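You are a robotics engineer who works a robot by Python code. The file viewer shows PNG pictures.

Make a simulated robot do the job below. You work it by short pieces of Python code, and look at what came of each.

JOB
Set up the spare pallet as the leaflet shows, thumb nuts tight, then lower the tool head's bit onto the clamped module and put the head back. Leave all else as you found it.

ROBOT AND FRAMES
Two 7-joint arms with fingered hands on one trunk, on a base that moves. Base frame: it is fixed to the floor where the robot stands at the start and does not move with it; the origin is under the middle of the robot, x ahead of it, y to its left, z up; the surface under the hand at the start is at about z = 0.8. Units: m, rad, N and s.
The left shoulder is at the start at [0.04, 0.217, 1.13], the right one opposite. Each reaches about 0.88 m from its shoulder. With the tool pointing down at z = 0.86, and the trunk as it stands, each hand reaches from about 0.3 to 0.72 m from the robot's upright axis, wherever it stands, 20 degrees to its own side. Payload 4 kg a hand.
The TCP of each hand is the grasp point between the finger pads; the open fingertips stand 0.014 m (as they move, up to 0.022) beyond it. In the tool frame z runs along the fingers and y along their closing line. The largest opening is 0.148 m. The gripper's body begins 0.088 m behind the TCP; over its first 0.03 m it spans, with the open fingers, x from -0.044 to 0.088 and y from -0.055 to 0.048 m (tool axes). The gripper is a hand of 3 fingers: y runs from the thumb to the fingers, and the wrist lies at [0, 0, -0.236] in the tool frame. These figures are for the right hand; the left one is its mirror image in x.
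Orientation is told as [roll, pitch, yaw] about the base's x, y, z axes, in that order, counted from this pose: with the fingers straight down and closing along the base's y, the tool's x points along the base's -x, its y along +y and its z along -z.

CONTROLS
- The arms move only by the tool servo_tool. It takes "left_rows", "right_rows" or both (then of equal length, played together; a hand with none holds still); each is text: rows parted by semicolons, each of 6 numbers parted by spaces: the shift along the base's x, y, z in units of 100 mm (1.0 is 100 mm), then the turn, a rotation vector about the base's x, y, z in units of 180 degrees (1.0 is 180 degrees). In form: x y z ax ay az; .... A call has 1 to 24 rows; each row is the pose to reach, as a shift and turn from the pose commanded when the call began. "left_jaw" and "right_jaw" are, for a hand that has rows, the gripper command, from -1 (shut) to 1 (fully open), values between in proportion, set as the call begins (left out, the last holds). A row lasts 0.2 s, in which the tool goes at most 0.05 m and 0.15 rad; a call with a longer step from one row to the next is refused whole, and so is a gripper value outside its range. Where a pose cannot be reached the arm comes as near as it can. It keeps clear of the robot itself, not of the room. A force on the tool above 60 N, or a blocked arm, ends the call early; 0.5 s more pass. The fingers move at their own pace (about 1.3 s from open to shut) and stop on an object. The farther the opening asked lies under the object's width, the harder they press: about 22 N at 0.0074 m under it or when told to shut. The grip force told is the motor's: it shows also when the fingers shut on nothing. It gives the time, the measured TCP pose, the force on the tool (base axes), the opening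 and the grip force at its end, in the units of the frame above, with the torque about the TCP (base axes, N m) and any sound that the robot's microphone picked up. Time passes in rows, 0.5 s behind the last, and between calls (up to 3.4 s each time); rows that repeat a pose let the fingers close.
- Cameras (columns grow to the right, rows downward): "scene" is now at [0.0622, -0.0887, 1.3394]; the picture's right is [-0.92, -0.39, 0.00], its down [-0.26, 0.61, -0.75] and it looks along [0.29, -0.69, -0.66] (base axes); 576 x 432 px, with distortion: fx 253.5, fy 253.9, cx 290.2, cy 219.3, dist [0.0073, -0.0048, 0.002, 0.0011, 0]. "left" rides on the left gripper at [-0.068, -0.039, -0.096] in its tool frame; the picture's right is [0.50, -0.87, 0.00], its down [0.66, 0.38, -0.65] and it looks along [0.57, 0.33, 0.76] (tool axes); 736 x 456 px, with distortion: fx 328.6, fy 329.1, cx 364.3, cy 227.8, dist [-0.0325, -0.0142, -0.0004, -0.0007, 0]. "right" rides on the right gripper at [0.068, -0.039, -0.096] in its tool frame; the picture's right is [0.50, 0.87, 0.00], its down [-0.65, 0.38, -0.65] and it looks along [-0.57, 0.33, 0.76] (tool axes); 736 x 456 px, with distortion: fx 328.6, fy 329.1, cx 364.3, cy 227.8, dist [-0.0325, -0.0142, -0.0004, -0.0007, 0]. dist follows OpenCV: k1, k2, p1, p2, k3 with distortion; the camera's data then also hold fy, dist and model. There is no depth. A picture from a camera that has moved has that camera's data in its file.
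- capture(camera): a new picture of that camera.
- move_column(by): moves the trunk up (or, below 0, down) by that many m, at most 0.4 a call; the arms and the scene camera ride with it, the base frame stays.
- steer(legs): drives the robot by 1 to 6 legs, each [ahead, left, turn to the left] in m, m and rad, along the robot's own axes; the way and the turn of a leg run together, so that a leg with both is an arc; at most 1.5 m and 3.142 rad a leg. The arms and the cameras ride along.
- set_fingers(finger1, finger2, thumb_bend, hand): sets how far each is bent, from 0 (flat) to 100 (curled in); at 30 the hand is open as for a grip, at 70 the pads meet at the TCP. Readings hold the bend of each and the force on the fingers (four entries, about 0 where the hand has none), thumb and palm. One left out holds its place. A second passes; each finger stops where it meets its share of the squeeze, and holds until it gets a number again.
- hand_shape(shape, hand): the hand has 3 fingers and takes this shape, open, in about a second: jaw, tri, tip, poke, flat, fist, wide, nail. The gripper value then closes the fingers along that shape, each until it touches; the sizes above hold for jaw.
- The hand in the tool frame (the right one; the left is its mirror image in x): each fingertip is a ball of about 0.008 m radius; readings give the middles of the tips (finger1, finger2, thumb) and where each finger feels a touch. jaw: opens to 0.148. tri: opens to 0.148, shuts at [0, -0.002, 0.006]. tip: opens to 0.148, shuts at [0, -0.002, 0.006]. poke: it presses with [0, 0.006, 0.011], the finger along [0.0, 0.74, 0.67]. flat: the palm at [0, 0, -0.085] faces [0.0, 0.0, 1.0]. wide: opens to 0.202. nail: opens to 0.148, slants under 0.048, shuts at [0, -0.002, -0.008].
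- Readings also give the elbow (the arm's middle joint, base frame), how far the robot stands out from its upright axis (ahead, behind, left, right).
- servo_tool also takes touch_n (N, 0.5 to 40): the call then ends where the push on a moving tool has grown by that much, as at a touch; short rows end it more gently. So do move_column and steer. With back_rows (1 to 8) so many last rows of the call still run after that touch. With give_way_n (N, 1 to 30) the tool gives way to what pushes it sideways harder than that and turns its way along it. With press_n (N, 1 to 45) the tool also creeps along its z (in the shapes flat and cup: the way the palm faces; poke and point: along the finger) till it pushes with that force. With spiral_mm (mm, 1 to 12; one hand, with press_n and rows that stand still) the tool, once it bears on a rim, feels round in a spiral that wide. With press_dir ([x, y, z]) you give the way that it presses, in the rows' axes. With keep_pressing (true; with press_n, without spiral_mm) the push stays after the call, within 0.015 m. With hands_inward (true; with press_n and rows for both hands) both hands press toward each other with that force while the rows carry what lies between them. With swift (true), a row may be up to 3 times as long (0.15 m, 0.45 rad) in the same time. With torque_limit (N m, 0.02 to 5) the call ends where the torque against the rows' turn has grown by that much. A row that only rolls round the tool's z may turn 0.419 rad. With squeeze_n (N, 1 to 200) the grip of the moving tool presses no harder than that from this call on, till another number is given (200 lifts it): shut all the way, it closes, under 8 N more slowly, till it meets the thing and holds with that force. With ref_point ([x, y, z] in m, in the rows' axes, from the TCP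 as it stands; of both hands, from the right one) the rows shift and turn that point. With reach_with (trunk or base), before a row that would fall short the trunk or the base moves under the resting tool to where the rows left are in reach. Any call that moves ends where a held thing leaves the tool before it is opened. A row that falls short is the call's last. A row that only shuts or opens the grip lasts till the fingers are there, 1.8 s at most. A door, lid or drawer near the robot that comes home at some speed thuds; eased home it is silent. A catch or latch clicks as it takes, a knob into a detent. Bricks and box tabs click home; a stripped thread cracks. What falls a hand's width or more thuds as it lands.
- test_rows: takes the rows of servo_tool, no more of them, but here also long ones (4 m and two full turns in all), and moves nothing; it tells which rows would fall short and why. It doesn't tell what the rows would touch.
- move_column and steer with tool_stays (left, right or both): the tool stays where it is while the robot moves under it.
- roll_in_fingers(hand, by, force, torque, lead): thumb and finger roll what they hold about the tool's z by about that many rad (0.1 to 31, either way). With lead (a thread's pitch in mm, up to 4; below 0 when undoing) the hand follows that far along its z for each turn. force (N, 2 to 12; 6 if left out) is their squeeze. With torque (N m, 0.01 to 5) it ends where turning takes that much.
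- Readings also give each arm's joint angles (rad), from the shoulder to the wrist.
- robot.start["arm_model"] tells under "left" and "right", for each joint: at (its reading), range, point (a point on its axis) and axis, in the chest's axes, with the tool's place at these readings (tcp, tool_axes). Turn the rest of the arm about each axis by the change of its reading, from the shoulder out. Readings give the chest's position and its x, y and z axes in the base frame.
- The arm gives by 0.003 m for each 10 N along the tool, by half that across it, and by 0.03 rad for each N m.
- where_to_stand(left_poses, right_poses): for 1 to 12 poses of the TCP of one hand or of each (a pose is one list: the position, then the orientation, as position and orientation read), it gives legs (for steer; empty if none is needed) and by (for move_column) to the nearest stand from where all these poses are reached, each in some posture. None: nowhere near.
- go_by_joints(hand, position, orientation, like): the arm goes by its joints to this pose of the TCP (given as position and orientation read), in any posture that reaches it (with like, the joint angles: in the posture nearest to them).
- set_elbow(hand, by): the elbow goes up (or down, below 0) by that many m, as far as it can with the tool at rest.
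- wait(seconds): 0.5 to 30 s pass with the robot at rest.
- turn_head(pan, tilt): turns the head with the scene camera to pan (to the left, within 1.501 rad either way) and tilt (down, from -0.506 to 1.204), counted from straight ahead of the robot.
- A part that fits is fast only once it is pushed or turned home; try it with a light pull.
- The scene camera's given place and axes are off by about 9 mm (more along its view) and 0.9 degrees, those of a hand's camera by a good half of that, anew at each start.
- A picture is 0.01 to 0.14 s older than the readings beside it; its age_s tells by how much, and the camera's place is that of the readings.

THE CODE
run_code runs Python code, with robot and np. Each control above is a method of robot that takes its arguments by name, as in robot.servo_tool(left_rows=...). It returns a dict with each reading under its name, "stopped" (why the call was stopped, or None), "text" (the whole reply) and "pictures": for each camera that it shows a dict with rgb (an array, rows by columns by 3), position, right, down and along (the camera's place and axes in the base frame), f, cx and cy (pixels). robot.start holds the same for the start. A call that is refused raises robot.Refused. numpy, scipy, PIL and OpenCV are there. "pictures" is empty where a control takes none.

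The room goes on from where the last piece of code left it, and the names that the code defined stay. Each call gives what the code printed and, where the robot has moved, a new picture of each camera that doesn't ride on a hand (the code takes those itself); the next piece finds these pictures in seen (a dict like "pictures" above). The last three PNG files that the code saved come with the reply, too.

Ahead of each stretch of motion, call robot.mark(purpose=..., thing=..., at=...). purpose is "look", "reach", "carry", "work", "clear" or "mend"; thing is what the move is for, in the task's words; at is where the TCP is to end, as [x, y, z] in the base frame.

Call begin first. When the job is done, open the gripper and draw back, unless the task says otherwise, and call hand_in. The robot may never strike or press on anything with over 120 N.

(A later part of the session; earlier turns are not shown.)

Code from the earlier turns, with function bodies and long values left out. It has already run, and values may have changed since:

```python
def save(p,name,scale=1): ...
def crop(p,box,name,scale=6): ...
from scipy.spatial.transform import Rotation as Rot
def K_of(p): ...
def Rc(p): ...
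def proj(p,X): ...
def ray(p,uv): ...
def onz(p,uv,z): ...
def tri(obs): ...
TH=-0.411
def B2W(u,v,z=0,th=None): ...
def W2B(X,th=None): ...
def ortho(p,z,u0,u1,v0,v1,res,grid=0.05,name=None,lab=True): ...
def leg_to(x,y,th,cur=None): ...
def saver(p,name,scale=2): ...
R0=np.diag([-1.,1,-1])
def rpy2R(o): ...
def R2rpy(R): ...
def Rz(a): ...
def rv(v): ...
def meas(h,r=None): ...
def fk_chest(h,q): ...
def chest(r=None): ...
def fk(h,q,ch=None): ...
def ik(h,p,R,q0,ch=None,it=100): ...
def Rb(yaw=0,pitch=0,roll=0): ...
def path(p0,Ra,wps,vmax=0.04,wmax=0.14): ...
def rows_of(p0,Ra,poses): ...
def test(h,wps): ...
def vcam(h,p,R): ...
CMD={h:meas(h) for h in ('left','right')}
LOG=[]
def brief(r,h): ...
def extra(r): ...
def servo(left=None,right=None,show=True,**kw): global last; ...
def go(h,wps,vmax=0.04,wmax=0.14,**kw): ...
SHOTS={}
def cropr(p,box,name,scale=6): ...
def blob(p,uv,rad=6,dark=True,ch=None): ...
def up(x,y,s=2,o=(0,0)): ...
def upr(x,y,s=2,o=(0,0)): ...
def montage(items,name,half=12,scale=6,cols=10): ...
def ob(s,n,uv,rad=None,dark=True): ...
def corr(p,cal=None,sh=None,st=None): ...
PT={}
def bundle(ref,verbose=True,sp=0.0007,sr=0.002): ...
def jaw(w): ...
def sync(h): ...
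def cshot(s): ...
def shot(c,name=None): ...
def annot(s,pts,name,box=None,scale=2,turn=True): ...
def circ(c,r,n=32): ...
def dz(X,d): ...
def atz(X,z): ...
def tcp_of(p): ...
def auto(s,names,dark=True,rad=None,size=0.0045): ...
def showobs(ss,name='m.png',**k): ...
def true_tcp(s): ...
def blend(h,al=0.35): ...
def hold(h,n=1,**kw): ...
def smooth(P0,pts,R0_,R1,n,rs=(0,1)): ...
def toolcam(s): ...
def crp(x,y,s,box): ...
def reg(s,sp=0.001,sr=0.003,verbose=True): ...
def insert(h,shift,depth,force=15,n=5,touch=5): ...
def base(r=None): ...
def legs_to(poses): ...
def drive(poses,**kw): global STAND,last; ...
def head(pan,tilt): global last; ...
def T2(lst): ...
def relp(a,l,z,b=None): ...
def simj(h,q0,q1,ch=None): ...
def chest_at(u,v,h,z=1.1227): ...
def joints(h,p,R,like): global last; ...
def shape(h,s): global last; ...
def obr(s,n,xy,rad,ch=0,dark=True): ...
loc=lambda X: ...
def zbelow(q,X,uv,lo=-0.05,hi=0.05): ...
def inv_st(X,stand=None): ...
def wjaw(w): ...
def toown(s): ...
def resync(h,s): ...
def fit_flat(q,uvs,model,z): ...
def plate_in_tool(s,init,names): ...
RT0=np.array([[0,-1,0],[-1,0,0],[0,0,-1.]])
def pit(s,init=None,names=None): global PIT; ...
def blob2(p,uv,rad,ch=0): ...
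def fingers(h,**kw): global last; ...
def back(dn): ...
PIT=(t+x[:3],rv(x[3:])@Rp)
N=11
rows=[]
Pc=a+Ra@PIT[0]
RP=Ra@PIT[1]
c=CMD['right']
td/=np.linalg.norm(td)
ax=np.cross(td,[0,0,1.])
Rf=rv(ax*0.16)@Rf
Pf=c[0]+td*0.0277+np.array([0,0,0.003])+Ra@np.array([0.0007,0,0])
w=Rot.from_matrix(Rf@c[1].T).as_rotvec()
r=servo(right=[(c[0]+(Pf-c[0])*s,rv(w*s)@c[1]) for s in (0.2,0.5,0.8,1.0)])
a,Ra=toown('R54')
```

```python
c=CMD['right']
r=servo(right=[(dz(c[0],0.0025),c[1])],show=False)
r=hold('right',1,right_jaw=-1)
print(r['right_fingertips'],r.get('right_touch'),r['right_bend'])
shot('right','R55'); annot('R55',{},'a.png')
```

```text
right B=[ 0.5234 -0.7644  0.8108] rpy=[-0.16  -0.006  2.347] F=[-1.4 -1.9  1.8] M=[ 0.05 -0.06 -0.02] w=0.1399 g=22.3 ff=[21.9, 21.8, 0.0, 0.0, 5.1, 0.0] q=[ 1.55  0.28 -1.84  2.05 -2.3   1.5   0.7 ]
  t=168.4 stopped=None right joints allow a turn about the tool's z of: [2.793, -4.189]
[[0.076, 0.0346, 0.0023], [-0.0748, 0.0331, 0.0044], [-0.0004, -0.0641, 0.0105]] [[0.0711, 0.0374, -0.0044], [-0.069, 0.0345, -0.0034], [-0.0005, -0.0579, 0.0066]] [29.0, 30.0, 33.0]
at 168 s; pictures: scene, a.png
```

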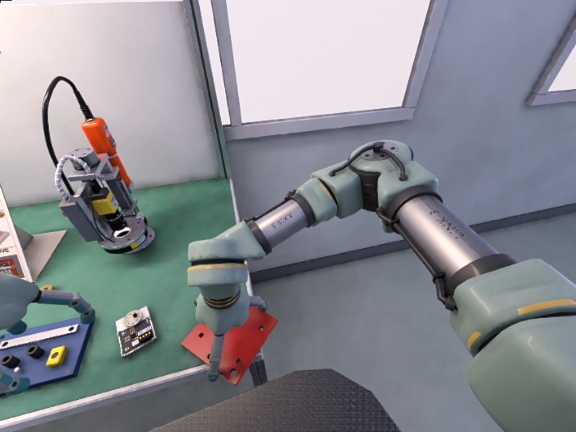

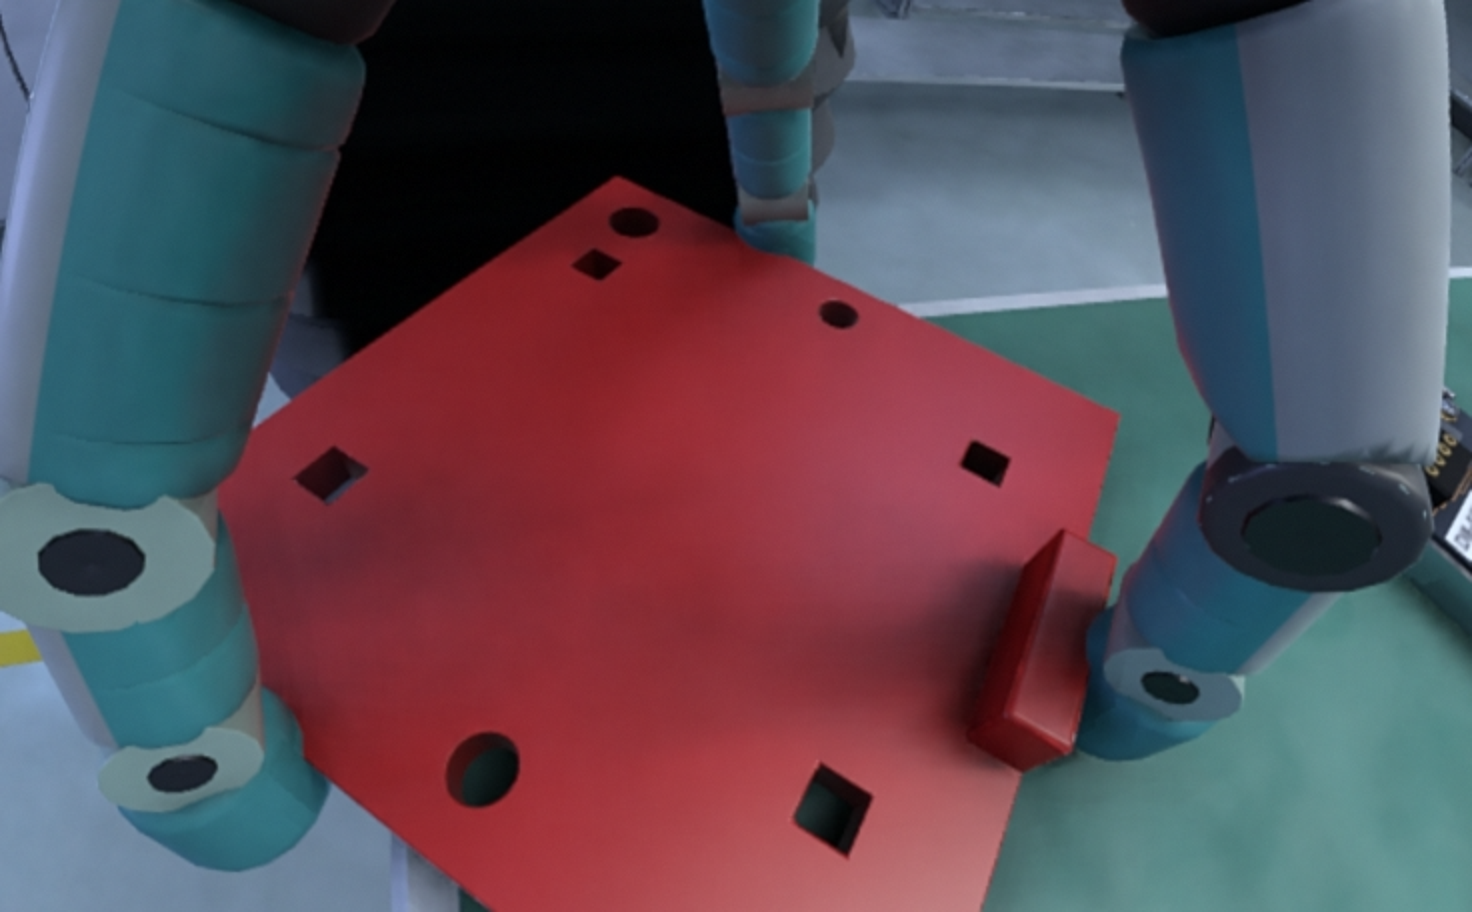

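```python
NM=['PE','Pfl','Ps1','Pbl','Pfr','Ps2','Pbr']
pit('R55',(np.array([0.0,0.0125,-0.0018]),PIT[1]))
c=CMD['right']
r=servo(right=[(dz(c[0],0.003),c[1]),(dz(c[0],0.008),c[1]),(dz(c[0],0.015),c[1]),(dz(c[0],0.021)+B2W(0.004,0.001),c[1]),(dz(c[0],0.024)+B2W(0.018,0.003),c[1]),(dz(c[0],0.025)+B2W(0.036,0.005),c[1]),(dz(c[0],0.025)+B2W(0.05,0.006),c[1]),(dz(c[0],0.025)+B2W(0.055,0.006),c[1])])
print(r['right_fingertips'],r.get('right_touch'),r['right_bend'])
shot('right','R56'); pit('R56'); annot('R56',{},'a.png')
last=robot.wait(seconds=2); print(brief(last,'right'),last['right_fingertips'],last.get('right_touch'),last['right_bend'])
shot('right','R57'); pit('R57')
for tp in last['right_fingertips']+[v for v in last['right_touch'] if v]: print('in plate frame',PIT[1].T@(np.array(tp)-PIT[0]))
```

```text
R55 plate in tool [ 0.0006  0.0117 -0.0008] [-0.163   0.004   0.0014] 0.85
right B=[ 0.5777 -0.7549  0.8363] rpy=[-0.161 -0.006  2.347] F=[ 0.6 -0.1 -6. ] M=[ 0.02 -0.02  0.03] w=0.1397 g=22.2 ff=[22.2, 22.7, 0.1, 0.0, 6.1, 0.1] q=[ 1.6   0.28 -1.8   1.87 -2.17  1.49  0.5 ]
  t=170.4 stopped=None right joints allow a turn about the tool's z of: [2.967, -3.665]
[[0.0771, 0.0355, 0.0023], [-0.0747, 0.0335, 0.0051], [-0.0004, -0.0641, 0.0105]] [[0.0713, 0.0359, -0.0042], [-0.0692, 0.0343, -0.003], [0.0001, -0.0584, 0.0052]] [29.0, 30.0, 33.0]
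R56 plate in tool [0.0007 0.0117 0.0001] [-0.1644  0.0041  0.0015] 0.83
right B=[ 0.5776 -0.7548  0.836 ] rpy=[-0.161 -0.006  2.347] F=[ 0.6  0.3 -4.7] M=[ 0.03 -0.06  0.04] w=0.1402 g=22.0 ff=[24.4, 24.8, 0.1, 0.0, 5.5, 0.0] q=[ 1.6   0.28 -1.8   1.87 -2.18  1.49  0.5 ] [[0.0762, 0.036, 0.0034], [-0.0747, 0.0335, 0.0051], [-0.0006, -0.062, 0.0104]] [[0.0712, 0.0365, -0.0037], [-0.0688, 0.0336, -0.0028], [0.0002, -0.0585, 0.0051]] [28.0, 30.0, 33.0]
R57 plate in tool [0.0006 0.0123 0.0002] [-0.1649  0.0042  0.003 ] 0.86
in plate frame [-0.0226 -0.0756 -0.0074]
in plate frame [-0.0203  0.0753 -0.0081]
in plate frame [0.075  0.0014 0.0021]
in plate frame [-0.0243 -0.0707 -0.0004]
in plate frame [-0.0217  0.0693 -0.0003]
in plate frame [0.0707 0.0006 0.0067]
at 172 s; pictures: scene, a.png
```

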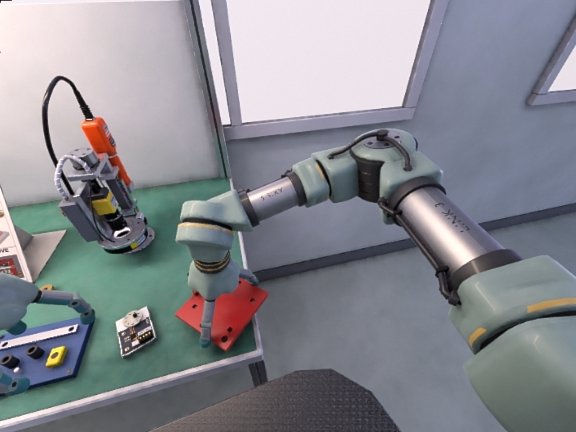

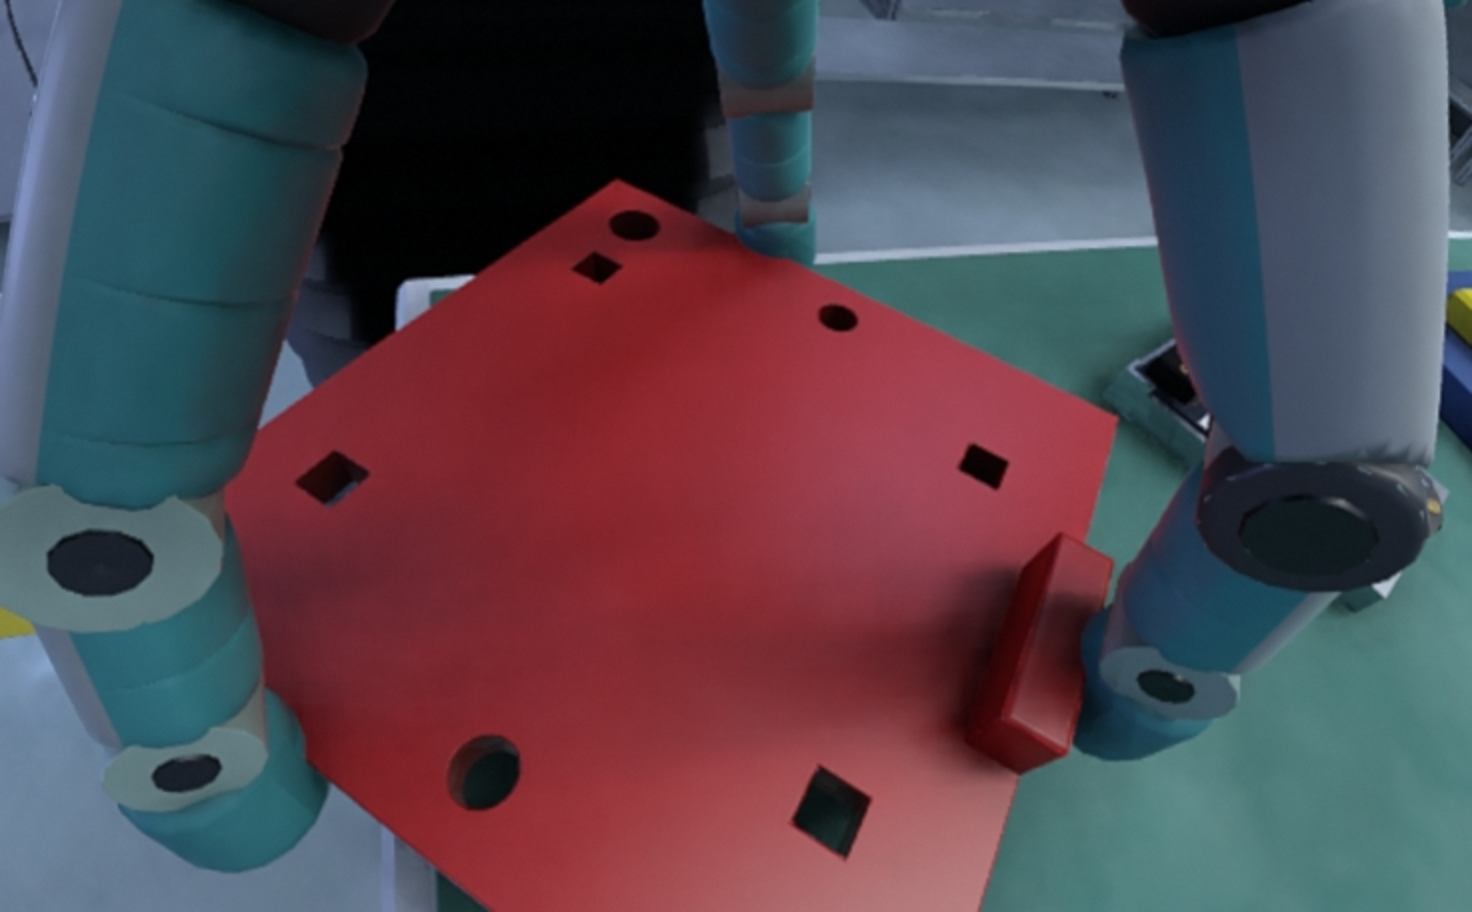

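```python
robot.mark(purpose="carry", thing="red nest plate", at=list(map(float,B2W(0.639,-0.165,0.84))))
r=drive([(0.175,-0.16,0.0)],tool_stays='right')
print(brief(r,'right'),r['right_fingertips'],r.get('right_touch'),r['right_bend']); print(brief(r,'left'))
shot('right','R58'); shot('scene','S58'); shot('left','L58'); saver(SHOTS['L58'],'l.png'); annot('R58',{},'a.png')
pit('R58')
```

```text
base [ 0.1718 -0.1636  0.001 ] None  t 186.5 [0.495, 0.276, 0.571, 0.691]
right B=[ 0.5775 -0.7601  0.8354] rpy=[-0.159 -0.008  2.35 ] F=[ 0.3 -0.3 -5.9] M=[ 0.04 -0.05  0.02] w=0.1400 g=22.4 ff=[26.2, 26.2, 0.0, 0.0, 2.7, 0.0] q=[ 1.66  1.48 -1.88  1.42 -1.83  1.48 -1.3 ] [[0.0754, 0.0373, 0.003], [-0.0741, 0.0352, 0.0048], [0.0001, -0.0635, 0.0102]] [[0.0708, 0.0375, -0.0038], [-0.0686, 0.0349, -0.0029], [-0.0001, -0.0576, 0.0048]] [28.0, 30.0, 33.0]
left B=[0.6012 0.1152 0.9167] rpy=[-0.001 -0.004  2.447] F=[ 0.9 -1.1 -0.4] M=[-0.01 -0.02 -0.01] w=0.1017 g=0.0 ff=[0.0, 0.0, 0.1, 0.0, 0.1, 0.0] q=[ 1.66  0.99 -1.62  2.06 -2.14  1.91  1.32]
R58 plate in tool [0.0008 0.0132 0.002 ] [-0.2256  0.011   0.0027] 1.09
at 186 s; pictures: scene, l.png, a.png
```

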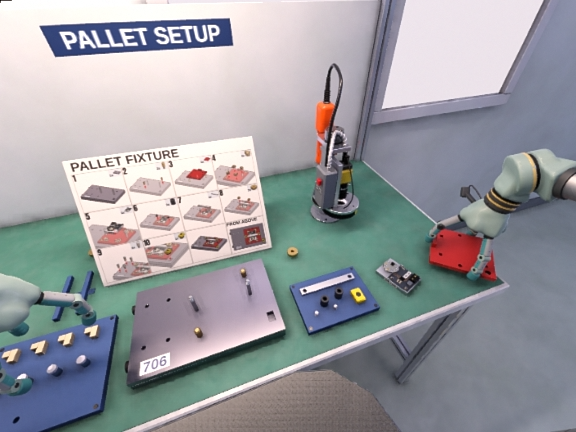

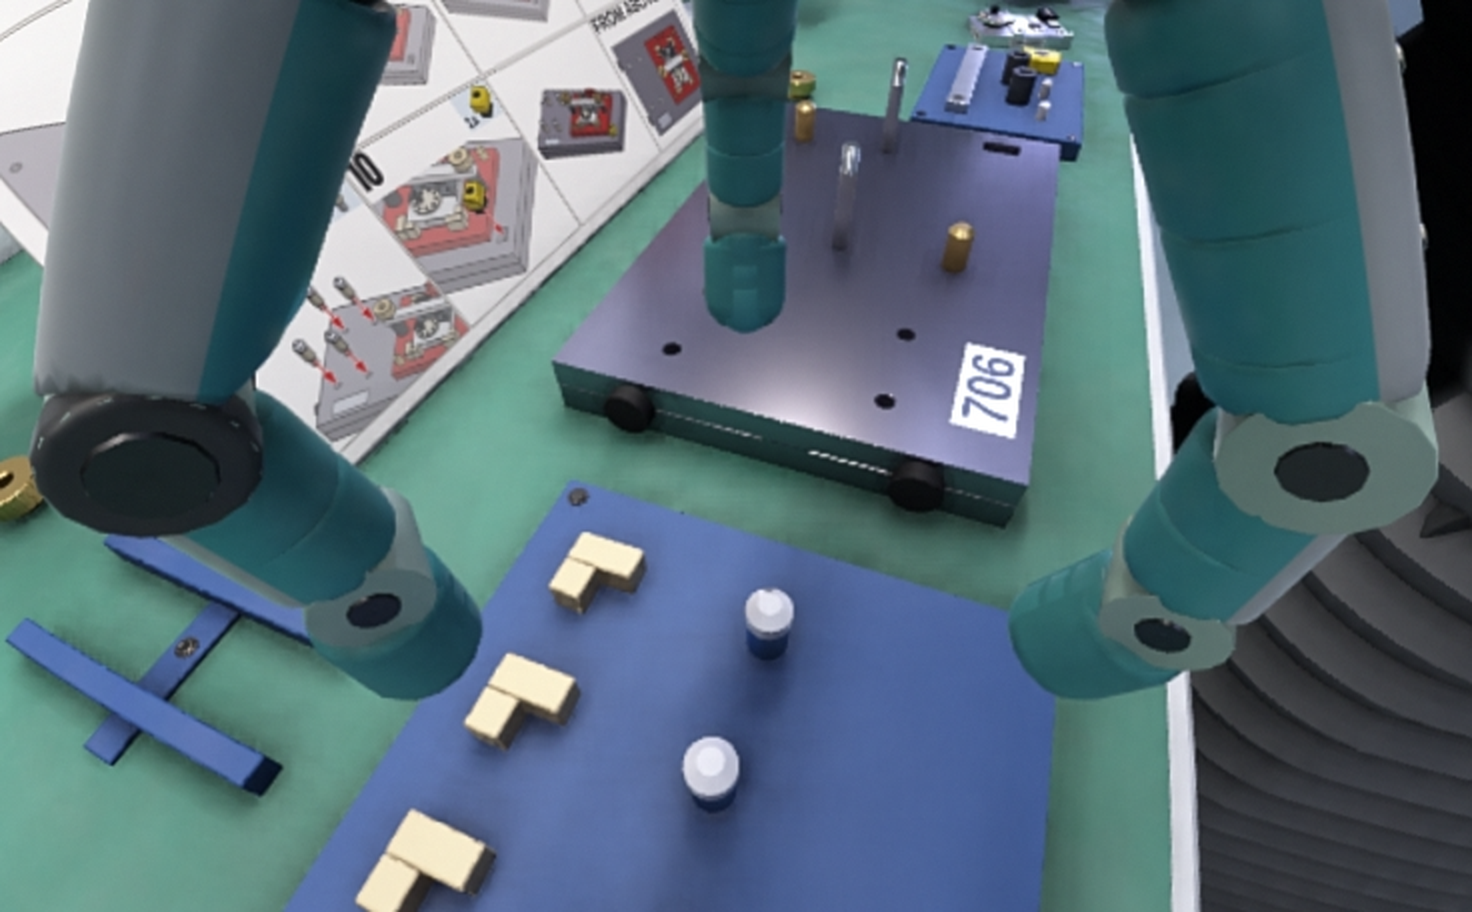

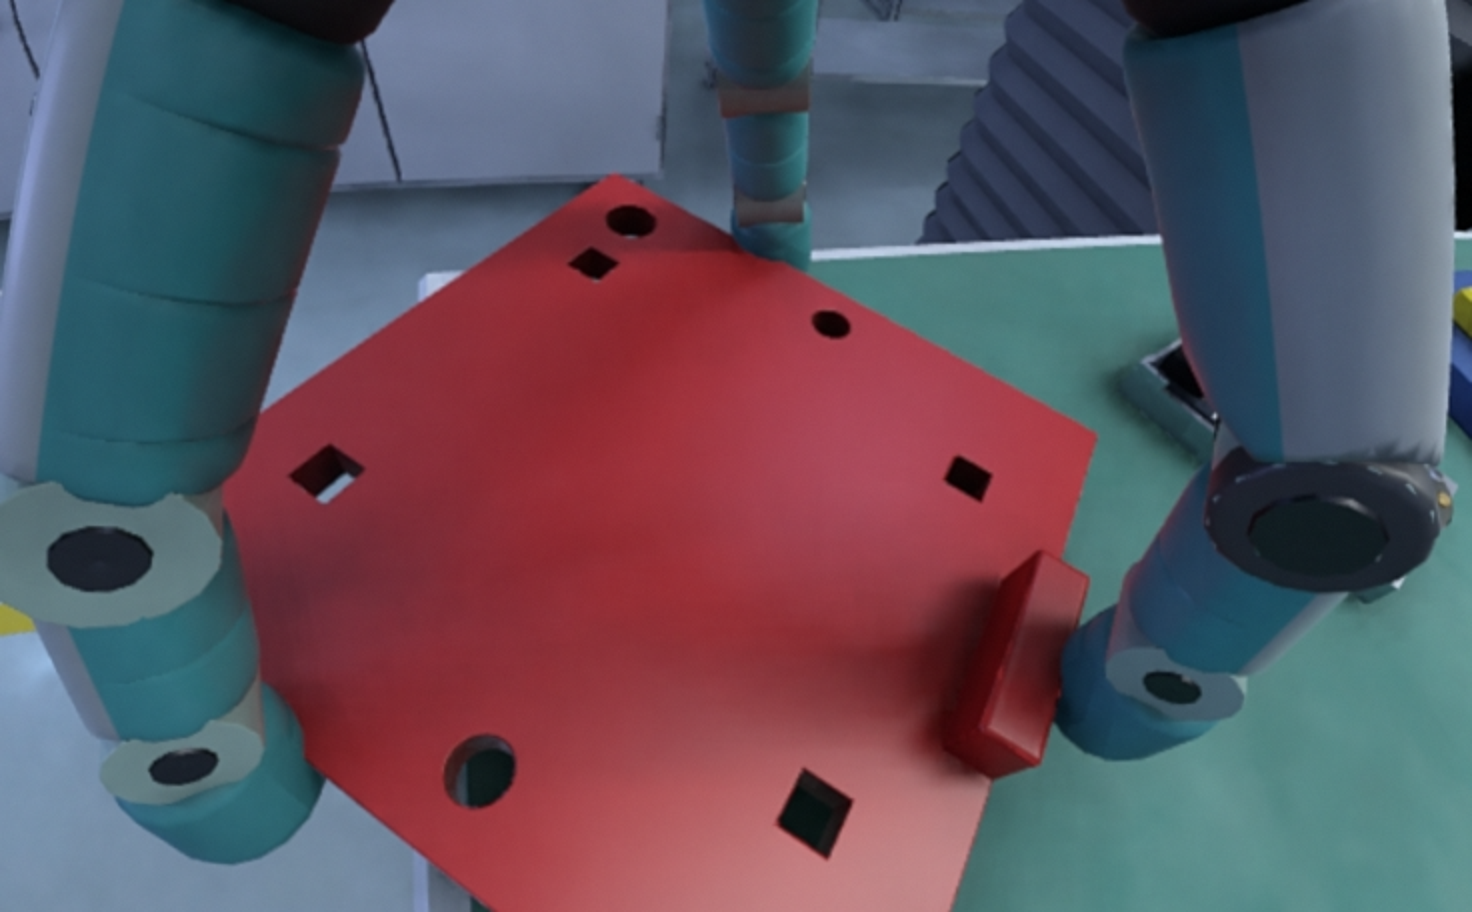

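```python
robot.mark(purpose="mend", thing="red nest plate sagging at the thumb", at=list(map(float,B2W(0.578,-0.76,0.819))))
c=CMD['right']; pin=c[0]+c[1]@np.array([0,0.036,-0.0033]); xa=c[1][:,0]
sgn=1 if (rv(xa*0.1)@c[1])[2,1]>c[1][2,1] else -1
rows=[]
for s in (0.15,0.35,0.55,0.75,0.9,1.0):
    Q=rv(xa*sgn*0.12*s); rows.append((dz(pin+Q@(c[0]-pin),-0.0125*s),Q@c[1]))
r=servo(right=rows); print(r['right_fingertips'],r.get('right_touch'))
shot('right','R59'); pit('R59',(np.array([0.0008,0.0128,0.0007]),Rot.from_euler('x',0.05).as_matrix()@PIT[1]))
r=fingers('right',thumb_bend=43)
shot('right','R60'); pit('R60'); annot('R60',{},'a.png')
```

```text
right B=[ 0.5775 -0.7608  0.8182] rpy=[-0.043 -0.005  2.348] F=[ 0.1 -0.3 -3.2] M=[ 0.15 -0.1  -0.03] w=0.1400 g=21.8 ff=[26.1, 25.7, 0.0, 0.1, 2.2, 0.0] q=[ 1.64  1.42 -1.91  1.42 -1.93  1.51 -1.23]
  t=188.3 stopped=None right joints allow a turn about the tool's z of: [4.189, -1.745]
[[0.0754, 0.0373, 0.003], [-0.0741, 0.0352, 0.0048], [-0.0004, -0.0635, 0.0095]] [[0.071, 0.0372, -0.0039], [-0.0693, 0.0348, -0.0027], [0.0003, -0.059, 0.003]]
R59 plate in tool [0.0009 0.0127 0.0007] [-0.1614  0.0085  0.0028] 1.01
right B=[ 0.5786 -0.759   0.8205] rpy=[-0.042 -0.004  2.349] F=[-0.8  0.1 -3.5] M=[ 0.11 -0.05 -0.01] w=0.1161 g=25.3 ff=[26.0, 26.0, 0.0, 0.0, 0.0, 0.0] q=[ 1.64  1.42 -1.91  1.43 -1.93  1.52 -1.22] 
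   [[0.0754, 0.0373, 0.003], [-0.0741, 0.0352, 0.0048], [-0.0002, -0.0694, 0.0067]] [[0.0708, 0.0369, -0.0036], [-0.068, 0.0357, -0.0031], None] [28.0, 30.0, 34.0] None 
R60 plate in tool [0.0009 0.0125 0.0009] [-0.1682  0.0085  0.0023] 1.01
at 190 s; pictures: scene, a.png
```

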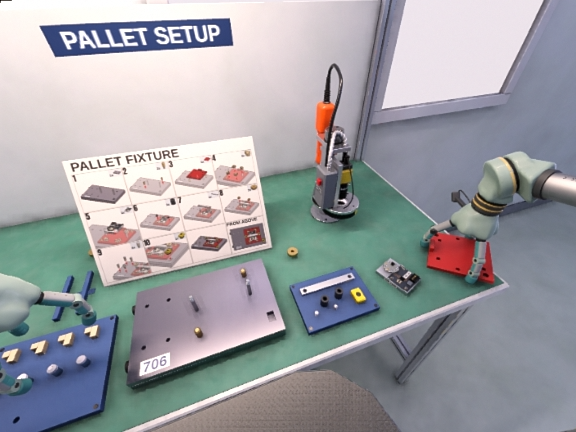

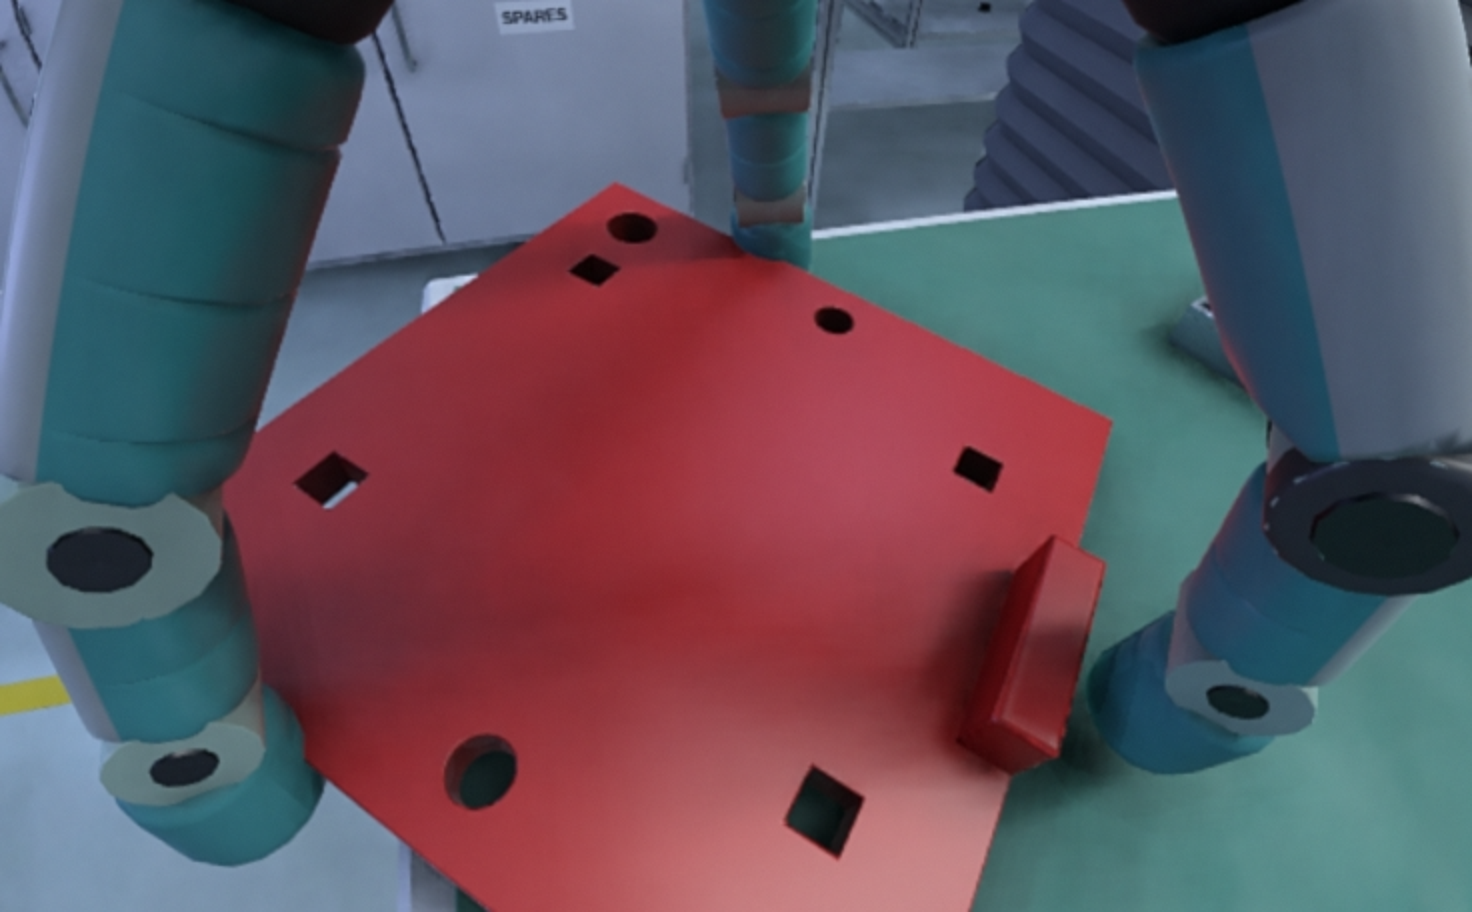

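```python
p=shot('right','R61'); saver(p,'a.png',1.6)
p=shot('scene','S61'); save(p,'b.png',2) if 'save' in globals() else None
pit('R61')
print(NM, RT0)
```

```text
R61 plate in tool [0.0009 0.0125 0.0009] [-0.1682  0.0085  0.0024] 1.01
['PE', 'Pfl', 'Ps1', 'Pbl', 'Pfr', 'Ps2', 'Pbr'] [[ 0. -1.  0.]
 [-1.  0.  0.]
 [ 0.  0. -1.]]
at 190 s; pictures: a.png, b.png
```

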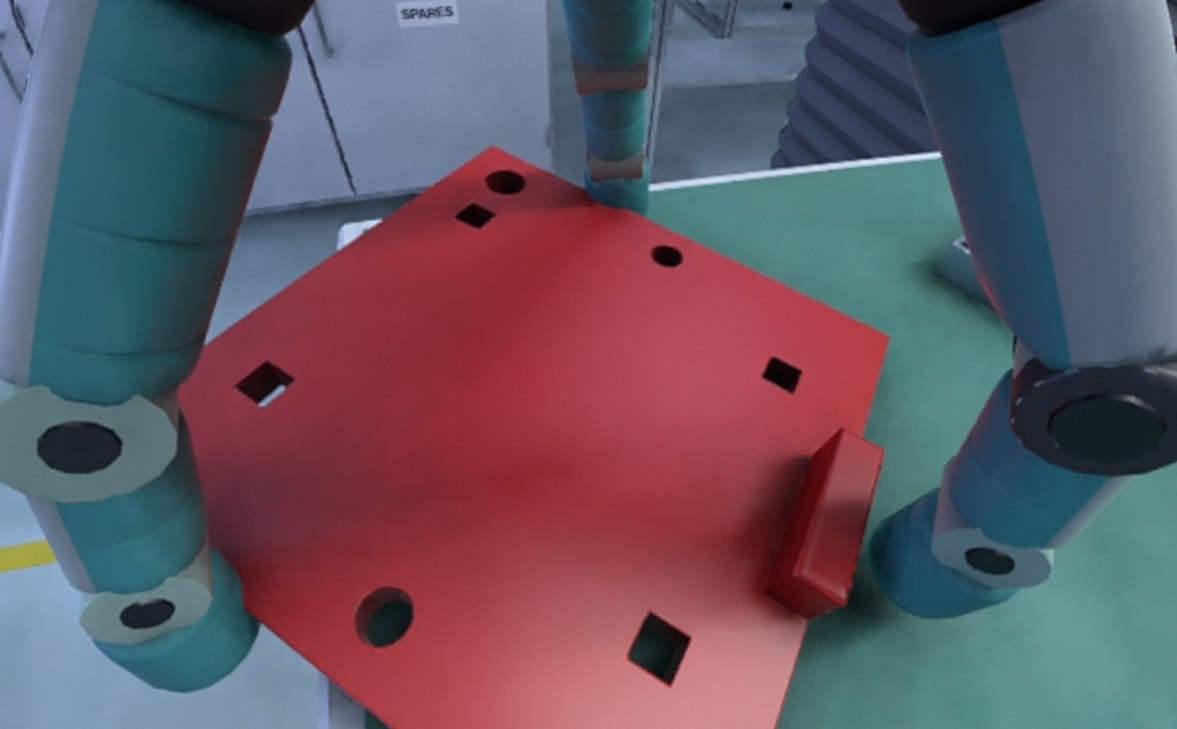

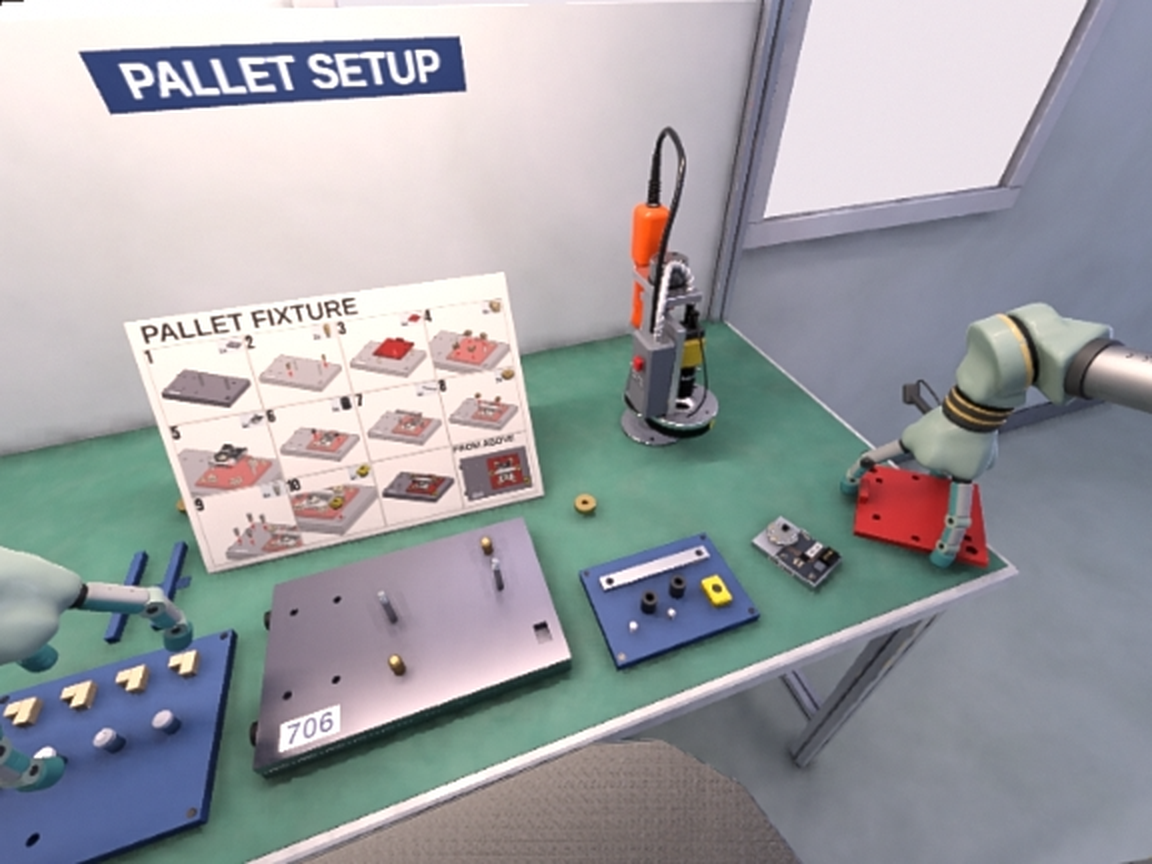

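```python
r=robot.wait(seconds=0.5); last=r; LOG.append(r)
print(brief(r,'right'), r['right_fingertips'], r.get('right_touch'), r['right_bend'], r['right_mean force'])
for x in LOG[-6:]:
    print(x['clock'], x['right_shape'], x['right_bend'], x['right_fingertips'], x['right_finger forces'], x.get('right_touch'), x['right_gripper_width'])
```

```text
right B=[ 0.579  -0.7591  0.8201] rpy=[-0.042 -0.004  2.349] F=[ 0.1 -0.8 -4.2] M=[ 0.13 -0.08 -0.02] w=0.1161 g=26.0 ff=[25.8, 26.1, 0.0, 0.1, 0.0, 0.1] q=[ 1.64  1.42 -1.91  1.43 -1.93  1.52 -1.22] [[0.0754, 0.0373, 0.003], [-0.0741, 0.0352, 0.0048], [-0.0002, -0.0694, 0.0067]] [[0.0714, 0.0373, -0.0039], [-0.0683, 0.0349, -0.0023], None] [28.0, 30.0, 34.0] [-0.71, -0.12, -4.19]
168.4 wide [29.0, 30.0, 33.0] [[0.076, 0.0346, 0.0023], [-0.0748, 0.0331, 0.0044], [-0.0004, -0.0641, 0.0105]] [21.9, 21.8, 0.0, 0.0, 5.1, 0.0] [[0.0711, 0.0374, -0.0044], [-0.069, 0.0345, -0.0034], [-0.0005, -0.0579, 0.0066]] 0.1399
170.4 wide [29.0, 30.0, 33.0] [[0.0771, 0.0355, 0.0023], [-0.0747, 0.0335, 0.0051], [-0.0004, -0.0641, 0.0105]] [22.2, 22.7, 0.1, 0.0, 6.1, 0.1] [[0.0713, 0.0359, -0.0042], [-0.0692, 0.0343, -0.003], [0.0001, -0.0584, 0.0052]] 0.1397
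186.5 wide [28.0, 30.0, 33.0] [[0.0754, 0.0373, 0.003], [-0.0741, 0.0352, 0.0048], [0.0001, -0.0635, 0.0102]] [26.2, 26.2, 0.0, 0.0, 2.7, 0.0] [[0.0708, 0.0375, -0.0038], [-0.0686, 0.0349, -0.0029], [-0.0001, -0.0576, 0.0048]] 0.14
188.3 wide [28.0, 30.0, 33.0] [[0.0754, 0.0373, 0.003], [-0.0741, 0.0352, 0.0048], [-0.0004, -0.0635, 0.0095]] [26.1, 25.7, 0.0, 0.1, 2.2, 0.0] [[0.071, 0.0372, -0.0039], [-0.0693, 0.0348, -0.0027], [0.0003, -0.059, 0.003]] 0.14
190.1 fingers [28.0, 30.0, 34.0] [[0.0754, 0.0373, 0.003], [-0.0741, 0.0352, 0.0048], [-0.0002, -0.0694, 0.0067]] [26.0, 26.0, 0.0, 0.0, 0.0, 0.0] [[0.0708, 0.0369, -0.0036], [-0.068, 0.0357, -0.0031], None] 0.1161
190.6 fingers [28.0, 30.0, 34.0] [[0.0754, 0.0373, 0.003], [-0.0741, 0.0352, 0.0048], [-0.0002, -0.0694, 0.0067]] [25.8, 26.1, 0.0, 0.1, 0.0, 0.1] [[0.0714, 0.0373, -0.0039], [-0.0683, 0.0349, -0.0023], None] 0.1161
at 191 s; pictures: scene
```

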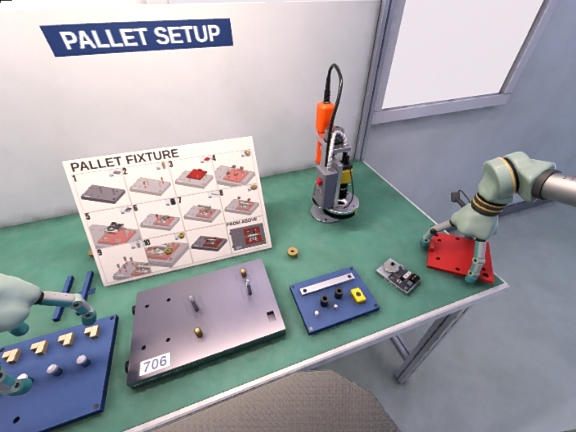

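```python
robot.mark(purpose='mend',thing='red nest plate',at=list(map(float,meas('right')[0])))
r=fingers('right',thumb_bend=50)
print(r['text'][-600:])
```

```text
right B=[ 0.5788 -0.7586  0.8204] rpy=[-0.046 -0.007  2.348] F=[ 0.8  0.7 -0.8] M=[ 0.25 -0.15 -0.04] w=0.1099 g=32.0 ff=[25.9, 26.6, 0.0, 0.0, 9.8, 0.0] q=[ 1.64  1.42 -1.91  1.43 -1.93  1.52 -1.23] 
   [[0.0769, 0.0394, 0.0033], [-0.0735, 0.037, 0.0041], [-0.0004, -0.0601, 0.0094]] [[0.0706, 0.039, -0.0042], [-0.0686, 0.0378, -0.0029], [0.0003, -0.0547, 0.0061]] [27.0, 30.0, 35.0] None 
right_fingertips: [[0.0769, 0.0394, 0.0033], [-0.0735, 0.037, 0.0041], [-0.0004, -0.0601, 0.0094]]
right_touch: [[0.0706, 0.039, -0.0042], [-0.0686, 0.0378, -0.0029], [0.0003, -0.0547, 0.0061]]
right_joint angles: [1.639, 1.421, -1.908, 1.428, -1.927, 1.515, -1.225]
right_elbow: [-0.0214, -0.7949, 1.1299]
trunk travel left (down, up): [-0.304, 0.201]
robot x, y, heading: [0.0921, -0.2186, -0.41]
stands out: [0.505, 0.276, 0.571, 0.69]
chest position: [0.0973, -0.2221, 1.1334]
chest axes: [[0.9188, -0.3948, -0.0038], [0.3948, 0.9188, 0.0012], [0.003, -0.0026, 1.0]]
head pan, tilt: [-0.353, 0.7]
at 192 s; pictures: scene
```

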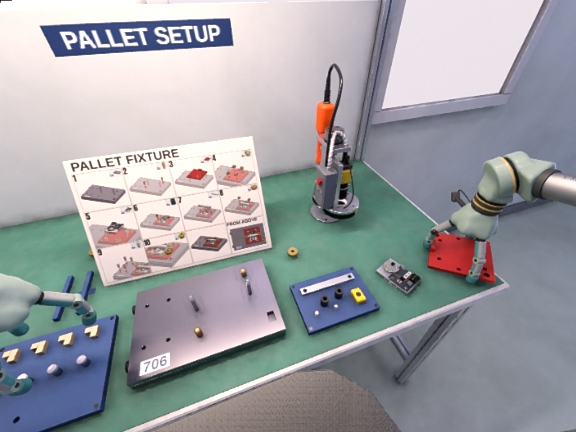

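```python
p=shot('right','R62'); pit('R62')
sync('right'); c,Rc_=CMD['right']
def level(Rtool,yaw):
    "tool orientation that holds the plate level with its tab at this bench yaw"
    return Rz(TH+yaw)@PIT[1].T
Rp=Rc_@PIT[1]; print('plate rpy now',Rot.from_matrix(Rz(-TH)@Rp).as_euler('xyz'), 'centre',W2B(c+Rc_@PIT[0]))
yaw0=Rot.from_matrix(Rz(-TH)@Rp).as_euler('xyz')[2]
R1=level(Rc_,yaw0); print(Rot.from_matrix(Rz(-TH)@R1@R0).as_euler('xyz'))
cen=c+Rc_@PIT[0]
p1=dz(cen,0.018)-R1@PIT[0]; print(W2B(p1))
Rf=level(None,-0.004); pf=B2W(0.627,-0.165,0.90)-Rf@PIT[0]
print(W2B(pf),Rot.from_matrix(Rz(-TH)@Rf@R0).as_euler('xyz'))
Rm=level(None,0.3)
print(test('right',[(p1,R1),(B2W(0.585,-0.72,0.905),R1),(B2W(0.585,-0.5,0.915),Rm),(B2W(0.6,-0.33,0.915),Rf),(pf,Rf),(dz(pf,-0.06),Rf)]))
```

```text
R62 plate in tool [0.0012 0.0153 0.0007] [-0.1764  0.0094 -0.0017] 1.02
plate rpy now [-0.0023  0.1304  0.779 ] centre [ 0.5687 -0.7702  0.819 ]
[-0.1764 -0.0095  2.3489]
[ 0.5786 -0.7589  0.8404]
[ 0.6419 -0.1639  0.9034] [-0.1764 -0.0095  1.5659]
every row is in reach
right fingertips at the last pose, as now bent (base frame): [[0.457, -0.462, 0.831], [0.519, -0.324, 0.832], [0.578, -0.431, 0.843]]
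at 192 s; pictures: scene
```

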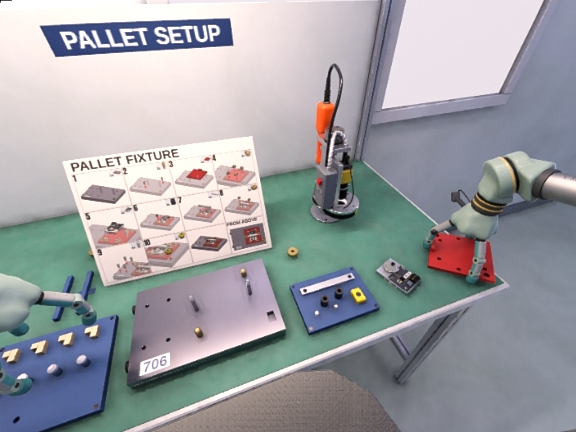

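```python
robot.mark(purpose='carry',thing='red nest plate',at=list(map(float,pf)))
rows=smooth(c,[p1],Rc_,R1,4)
r=servo(right=rows)
print(r['right_fingertips'],r['right_touch'])
p=shot('right','R63'); pit('R63'); saver(p,'a.png',1.2)
```

```text
right B=[ 0.5776 -0.7576  0.8383] rpy=[-0.171 -0.007  2.35 ] F=[-0.5  0.1 -4.8] M=[ 0.06 -0.07 -0.02] w=0.1097 g=31.8 ff=[25.8, 26.4, 0.1, 0.0, 10.8, 0.0] q=[ 1.65  1.48 -1.86  1.43 -1.83  1.49 -1.3 ]
  t=192.8 stopped=None right joints allow a turn about the tool's z of: [4.189, -1.571]
[[0.0768, 0.0407, 0.0015], [-0.0745, 0.0394, 0.004], [0.0002, -0.0573, 0.0085]] [[0.0711, 0.0397, -0.0048], [-0.0696, 0.0386, -0.0031], [0.0005, -0.053, 0.0075]]
R63 plate in tool [0.0012 0.0174 0.0007] [-0.1941  0.011  -0.0018] 0.9
at 193 s; pictures: scene, a.png
```

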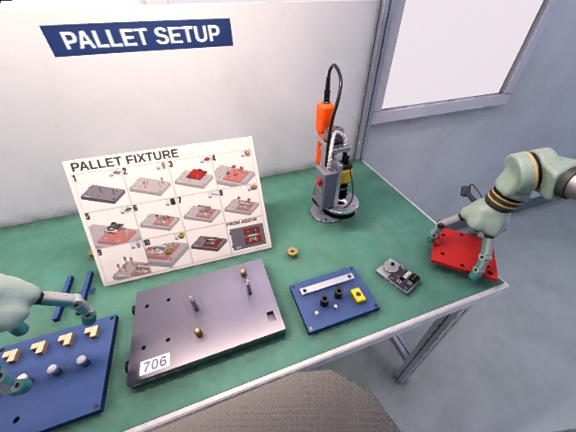

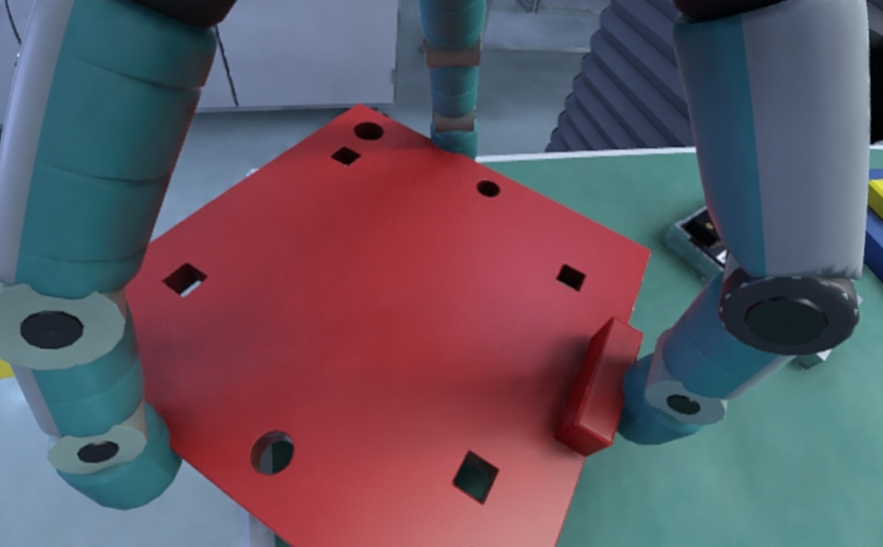

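```python
p=shot('right','R64'); pit('R64')
r=robot.wait(seconds=1.0); last=r; LOG.append(r)
print(brief(r,'right'), r['right_fingertips'], r.get('right_touch'), r['right_bend'], r['right_mean force'], r['clock'])
p=shot('right','R65'); pit('R65')
```

```text
R64 plate in tool [0.0012 0.0174 0.0007] [-0.1941  0.011  -0.0017] 0.89
right B=[ 0.5777 -0.7578  0.8382] rpy=[-0.171 -0.007  2.348] F=[-0.1  0.6 -4.6] M=[ 0.08 -0.05  0.02] w=0.1097 g=31.7 ff=[25.9, 26.3, 0.1, 0.1, 10.8, 0.0] q=[ 1.65  1.48 -1.86  1.43 -1.83  1.49 -1.3 ] [[0.0768, 0.0407, 0.0015], [-0.0745, 0.0394, 0.004], [0.0002, -0.0573, 0.0085]] [[0.071, 0.0393, -0.0036], [-0.0694, 0.0399, -0.0029], [0.0001, -0.0528, 0.0076]] [26.0, 29.0, 35.0] [-0.03, 0.05, -5.31] 193.8
R65 plate in tool [0.0012 0.0174 0.0007] [-0.1941  0.011  -0.0016] 0.89
at 194 s; pictures: scene
```

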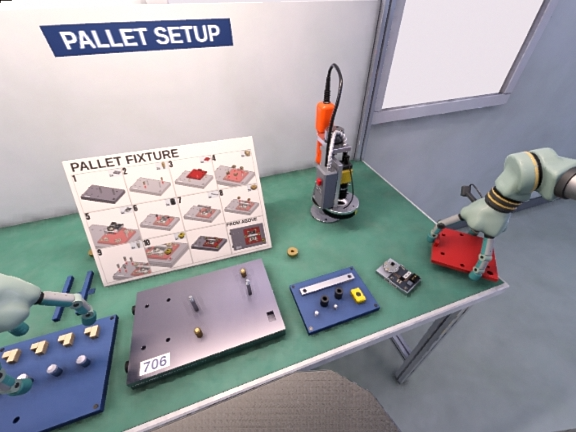

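```python
from scipy.interpolate import PchipInterpolator
def flow(P0,pts,R0_,R1,n,rs=(0,1),ease=0.6):
    P_=np.array([P0]+list(pts)); d=np.r_[0,np.cumsum(np.linalg.norm(np.diff(P_,axis=0),axis=1))]
    f=PchipInterpolator(d,P_); out=[]
    w=Rot.from_matrix(R1@R0_.T).as_rotvec() if not np.isscalar(R1) else np.array([0,0,R1])
    for s in np.linspace(0,1,n+1)[1:]:
        e=(1-ease)*s+ease*(3*s*s-2*s**3)
        t=np.clip((s-rs[0])/(rs[1]-rs[0]),0,1); t=(1-ease/2)*t+ease/2*(3*t*t-2*t**3)
        out.append((f(e*d[-1]),rv(w*t)@R0_))
    return out
def steps(h,rows):
    P_=[CMD[h]]+rows
    return max(np.linalg.norm(a[0]-b[0]) for a,b in zip(P_,P_[1:])),max(np.linalg.norm(Rot.from_matrix(a[1]@b[1].T).as_rotvec()) for a,b in zip(P_,P_[1:]))
sync('right'); c,Rc_=CMD['right']
Rf=level(None,-0.004); tgt=(PT['E']+PT['F'])/2; pf=atz(tgt,0.903)-Rf@PIT[0]
rows=flow(c,[B2W(0.585,-0.725,0.885),B2W(0.60,-0.55,0.910),B2W(0.63,-0.3,0.911),pf],Rc_,Rf,24,rs=(0.08,0.92))
print(steps('right',rows),W2B(pf))
r=servo(right=rows)
print(r['right_fingertips'],r['right_touch'])
p=shot('right','R66'); pit('R66'); saver(p,'a.png',1.6)
p=shot('left','L66'); saver(p,'b.png',1.6)
p=shot('scene','S66')
```

```text
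(np.float64(0.03424684289991769), np.float64(0.04456593104672996)) [ 0.6441 -0.1638  0.907 ]
right B=[ 0.646  -0.1614  0.9086] rpy=[-0.193 -0.012  1.576] F=[-0.5  0.1 -5.2] M=[-0.   -0.1  -0.03] w=0.1085 g=29.1 ff=[24.3, 24.7, 0.1, 0.0, 9.3, 0.1] q=[ 1.64  0.26 -1.62  1.86 -2.29  1.84  1.03]
  t=199.2 stopped=None right joints allow a turn about the tool's z of: [2.269, -4.189]
[[0.0768, 0.0407, 0.0015], [-0.0745, 0.0394, 0.004], [0.0003, -0.0557, 0.0101]] [[0.0709, 0.0413, -0.0029], [-0.0684, 0.0389, -0.0023], [-0.0001, -0.051, 0.0086]]
R66 plate in tool [0.0013 0.0187 0.0018] [-0.1785  0.0069 -0.0002] 0.75
at 199 s; pictures: scene, a.png, b.png
```

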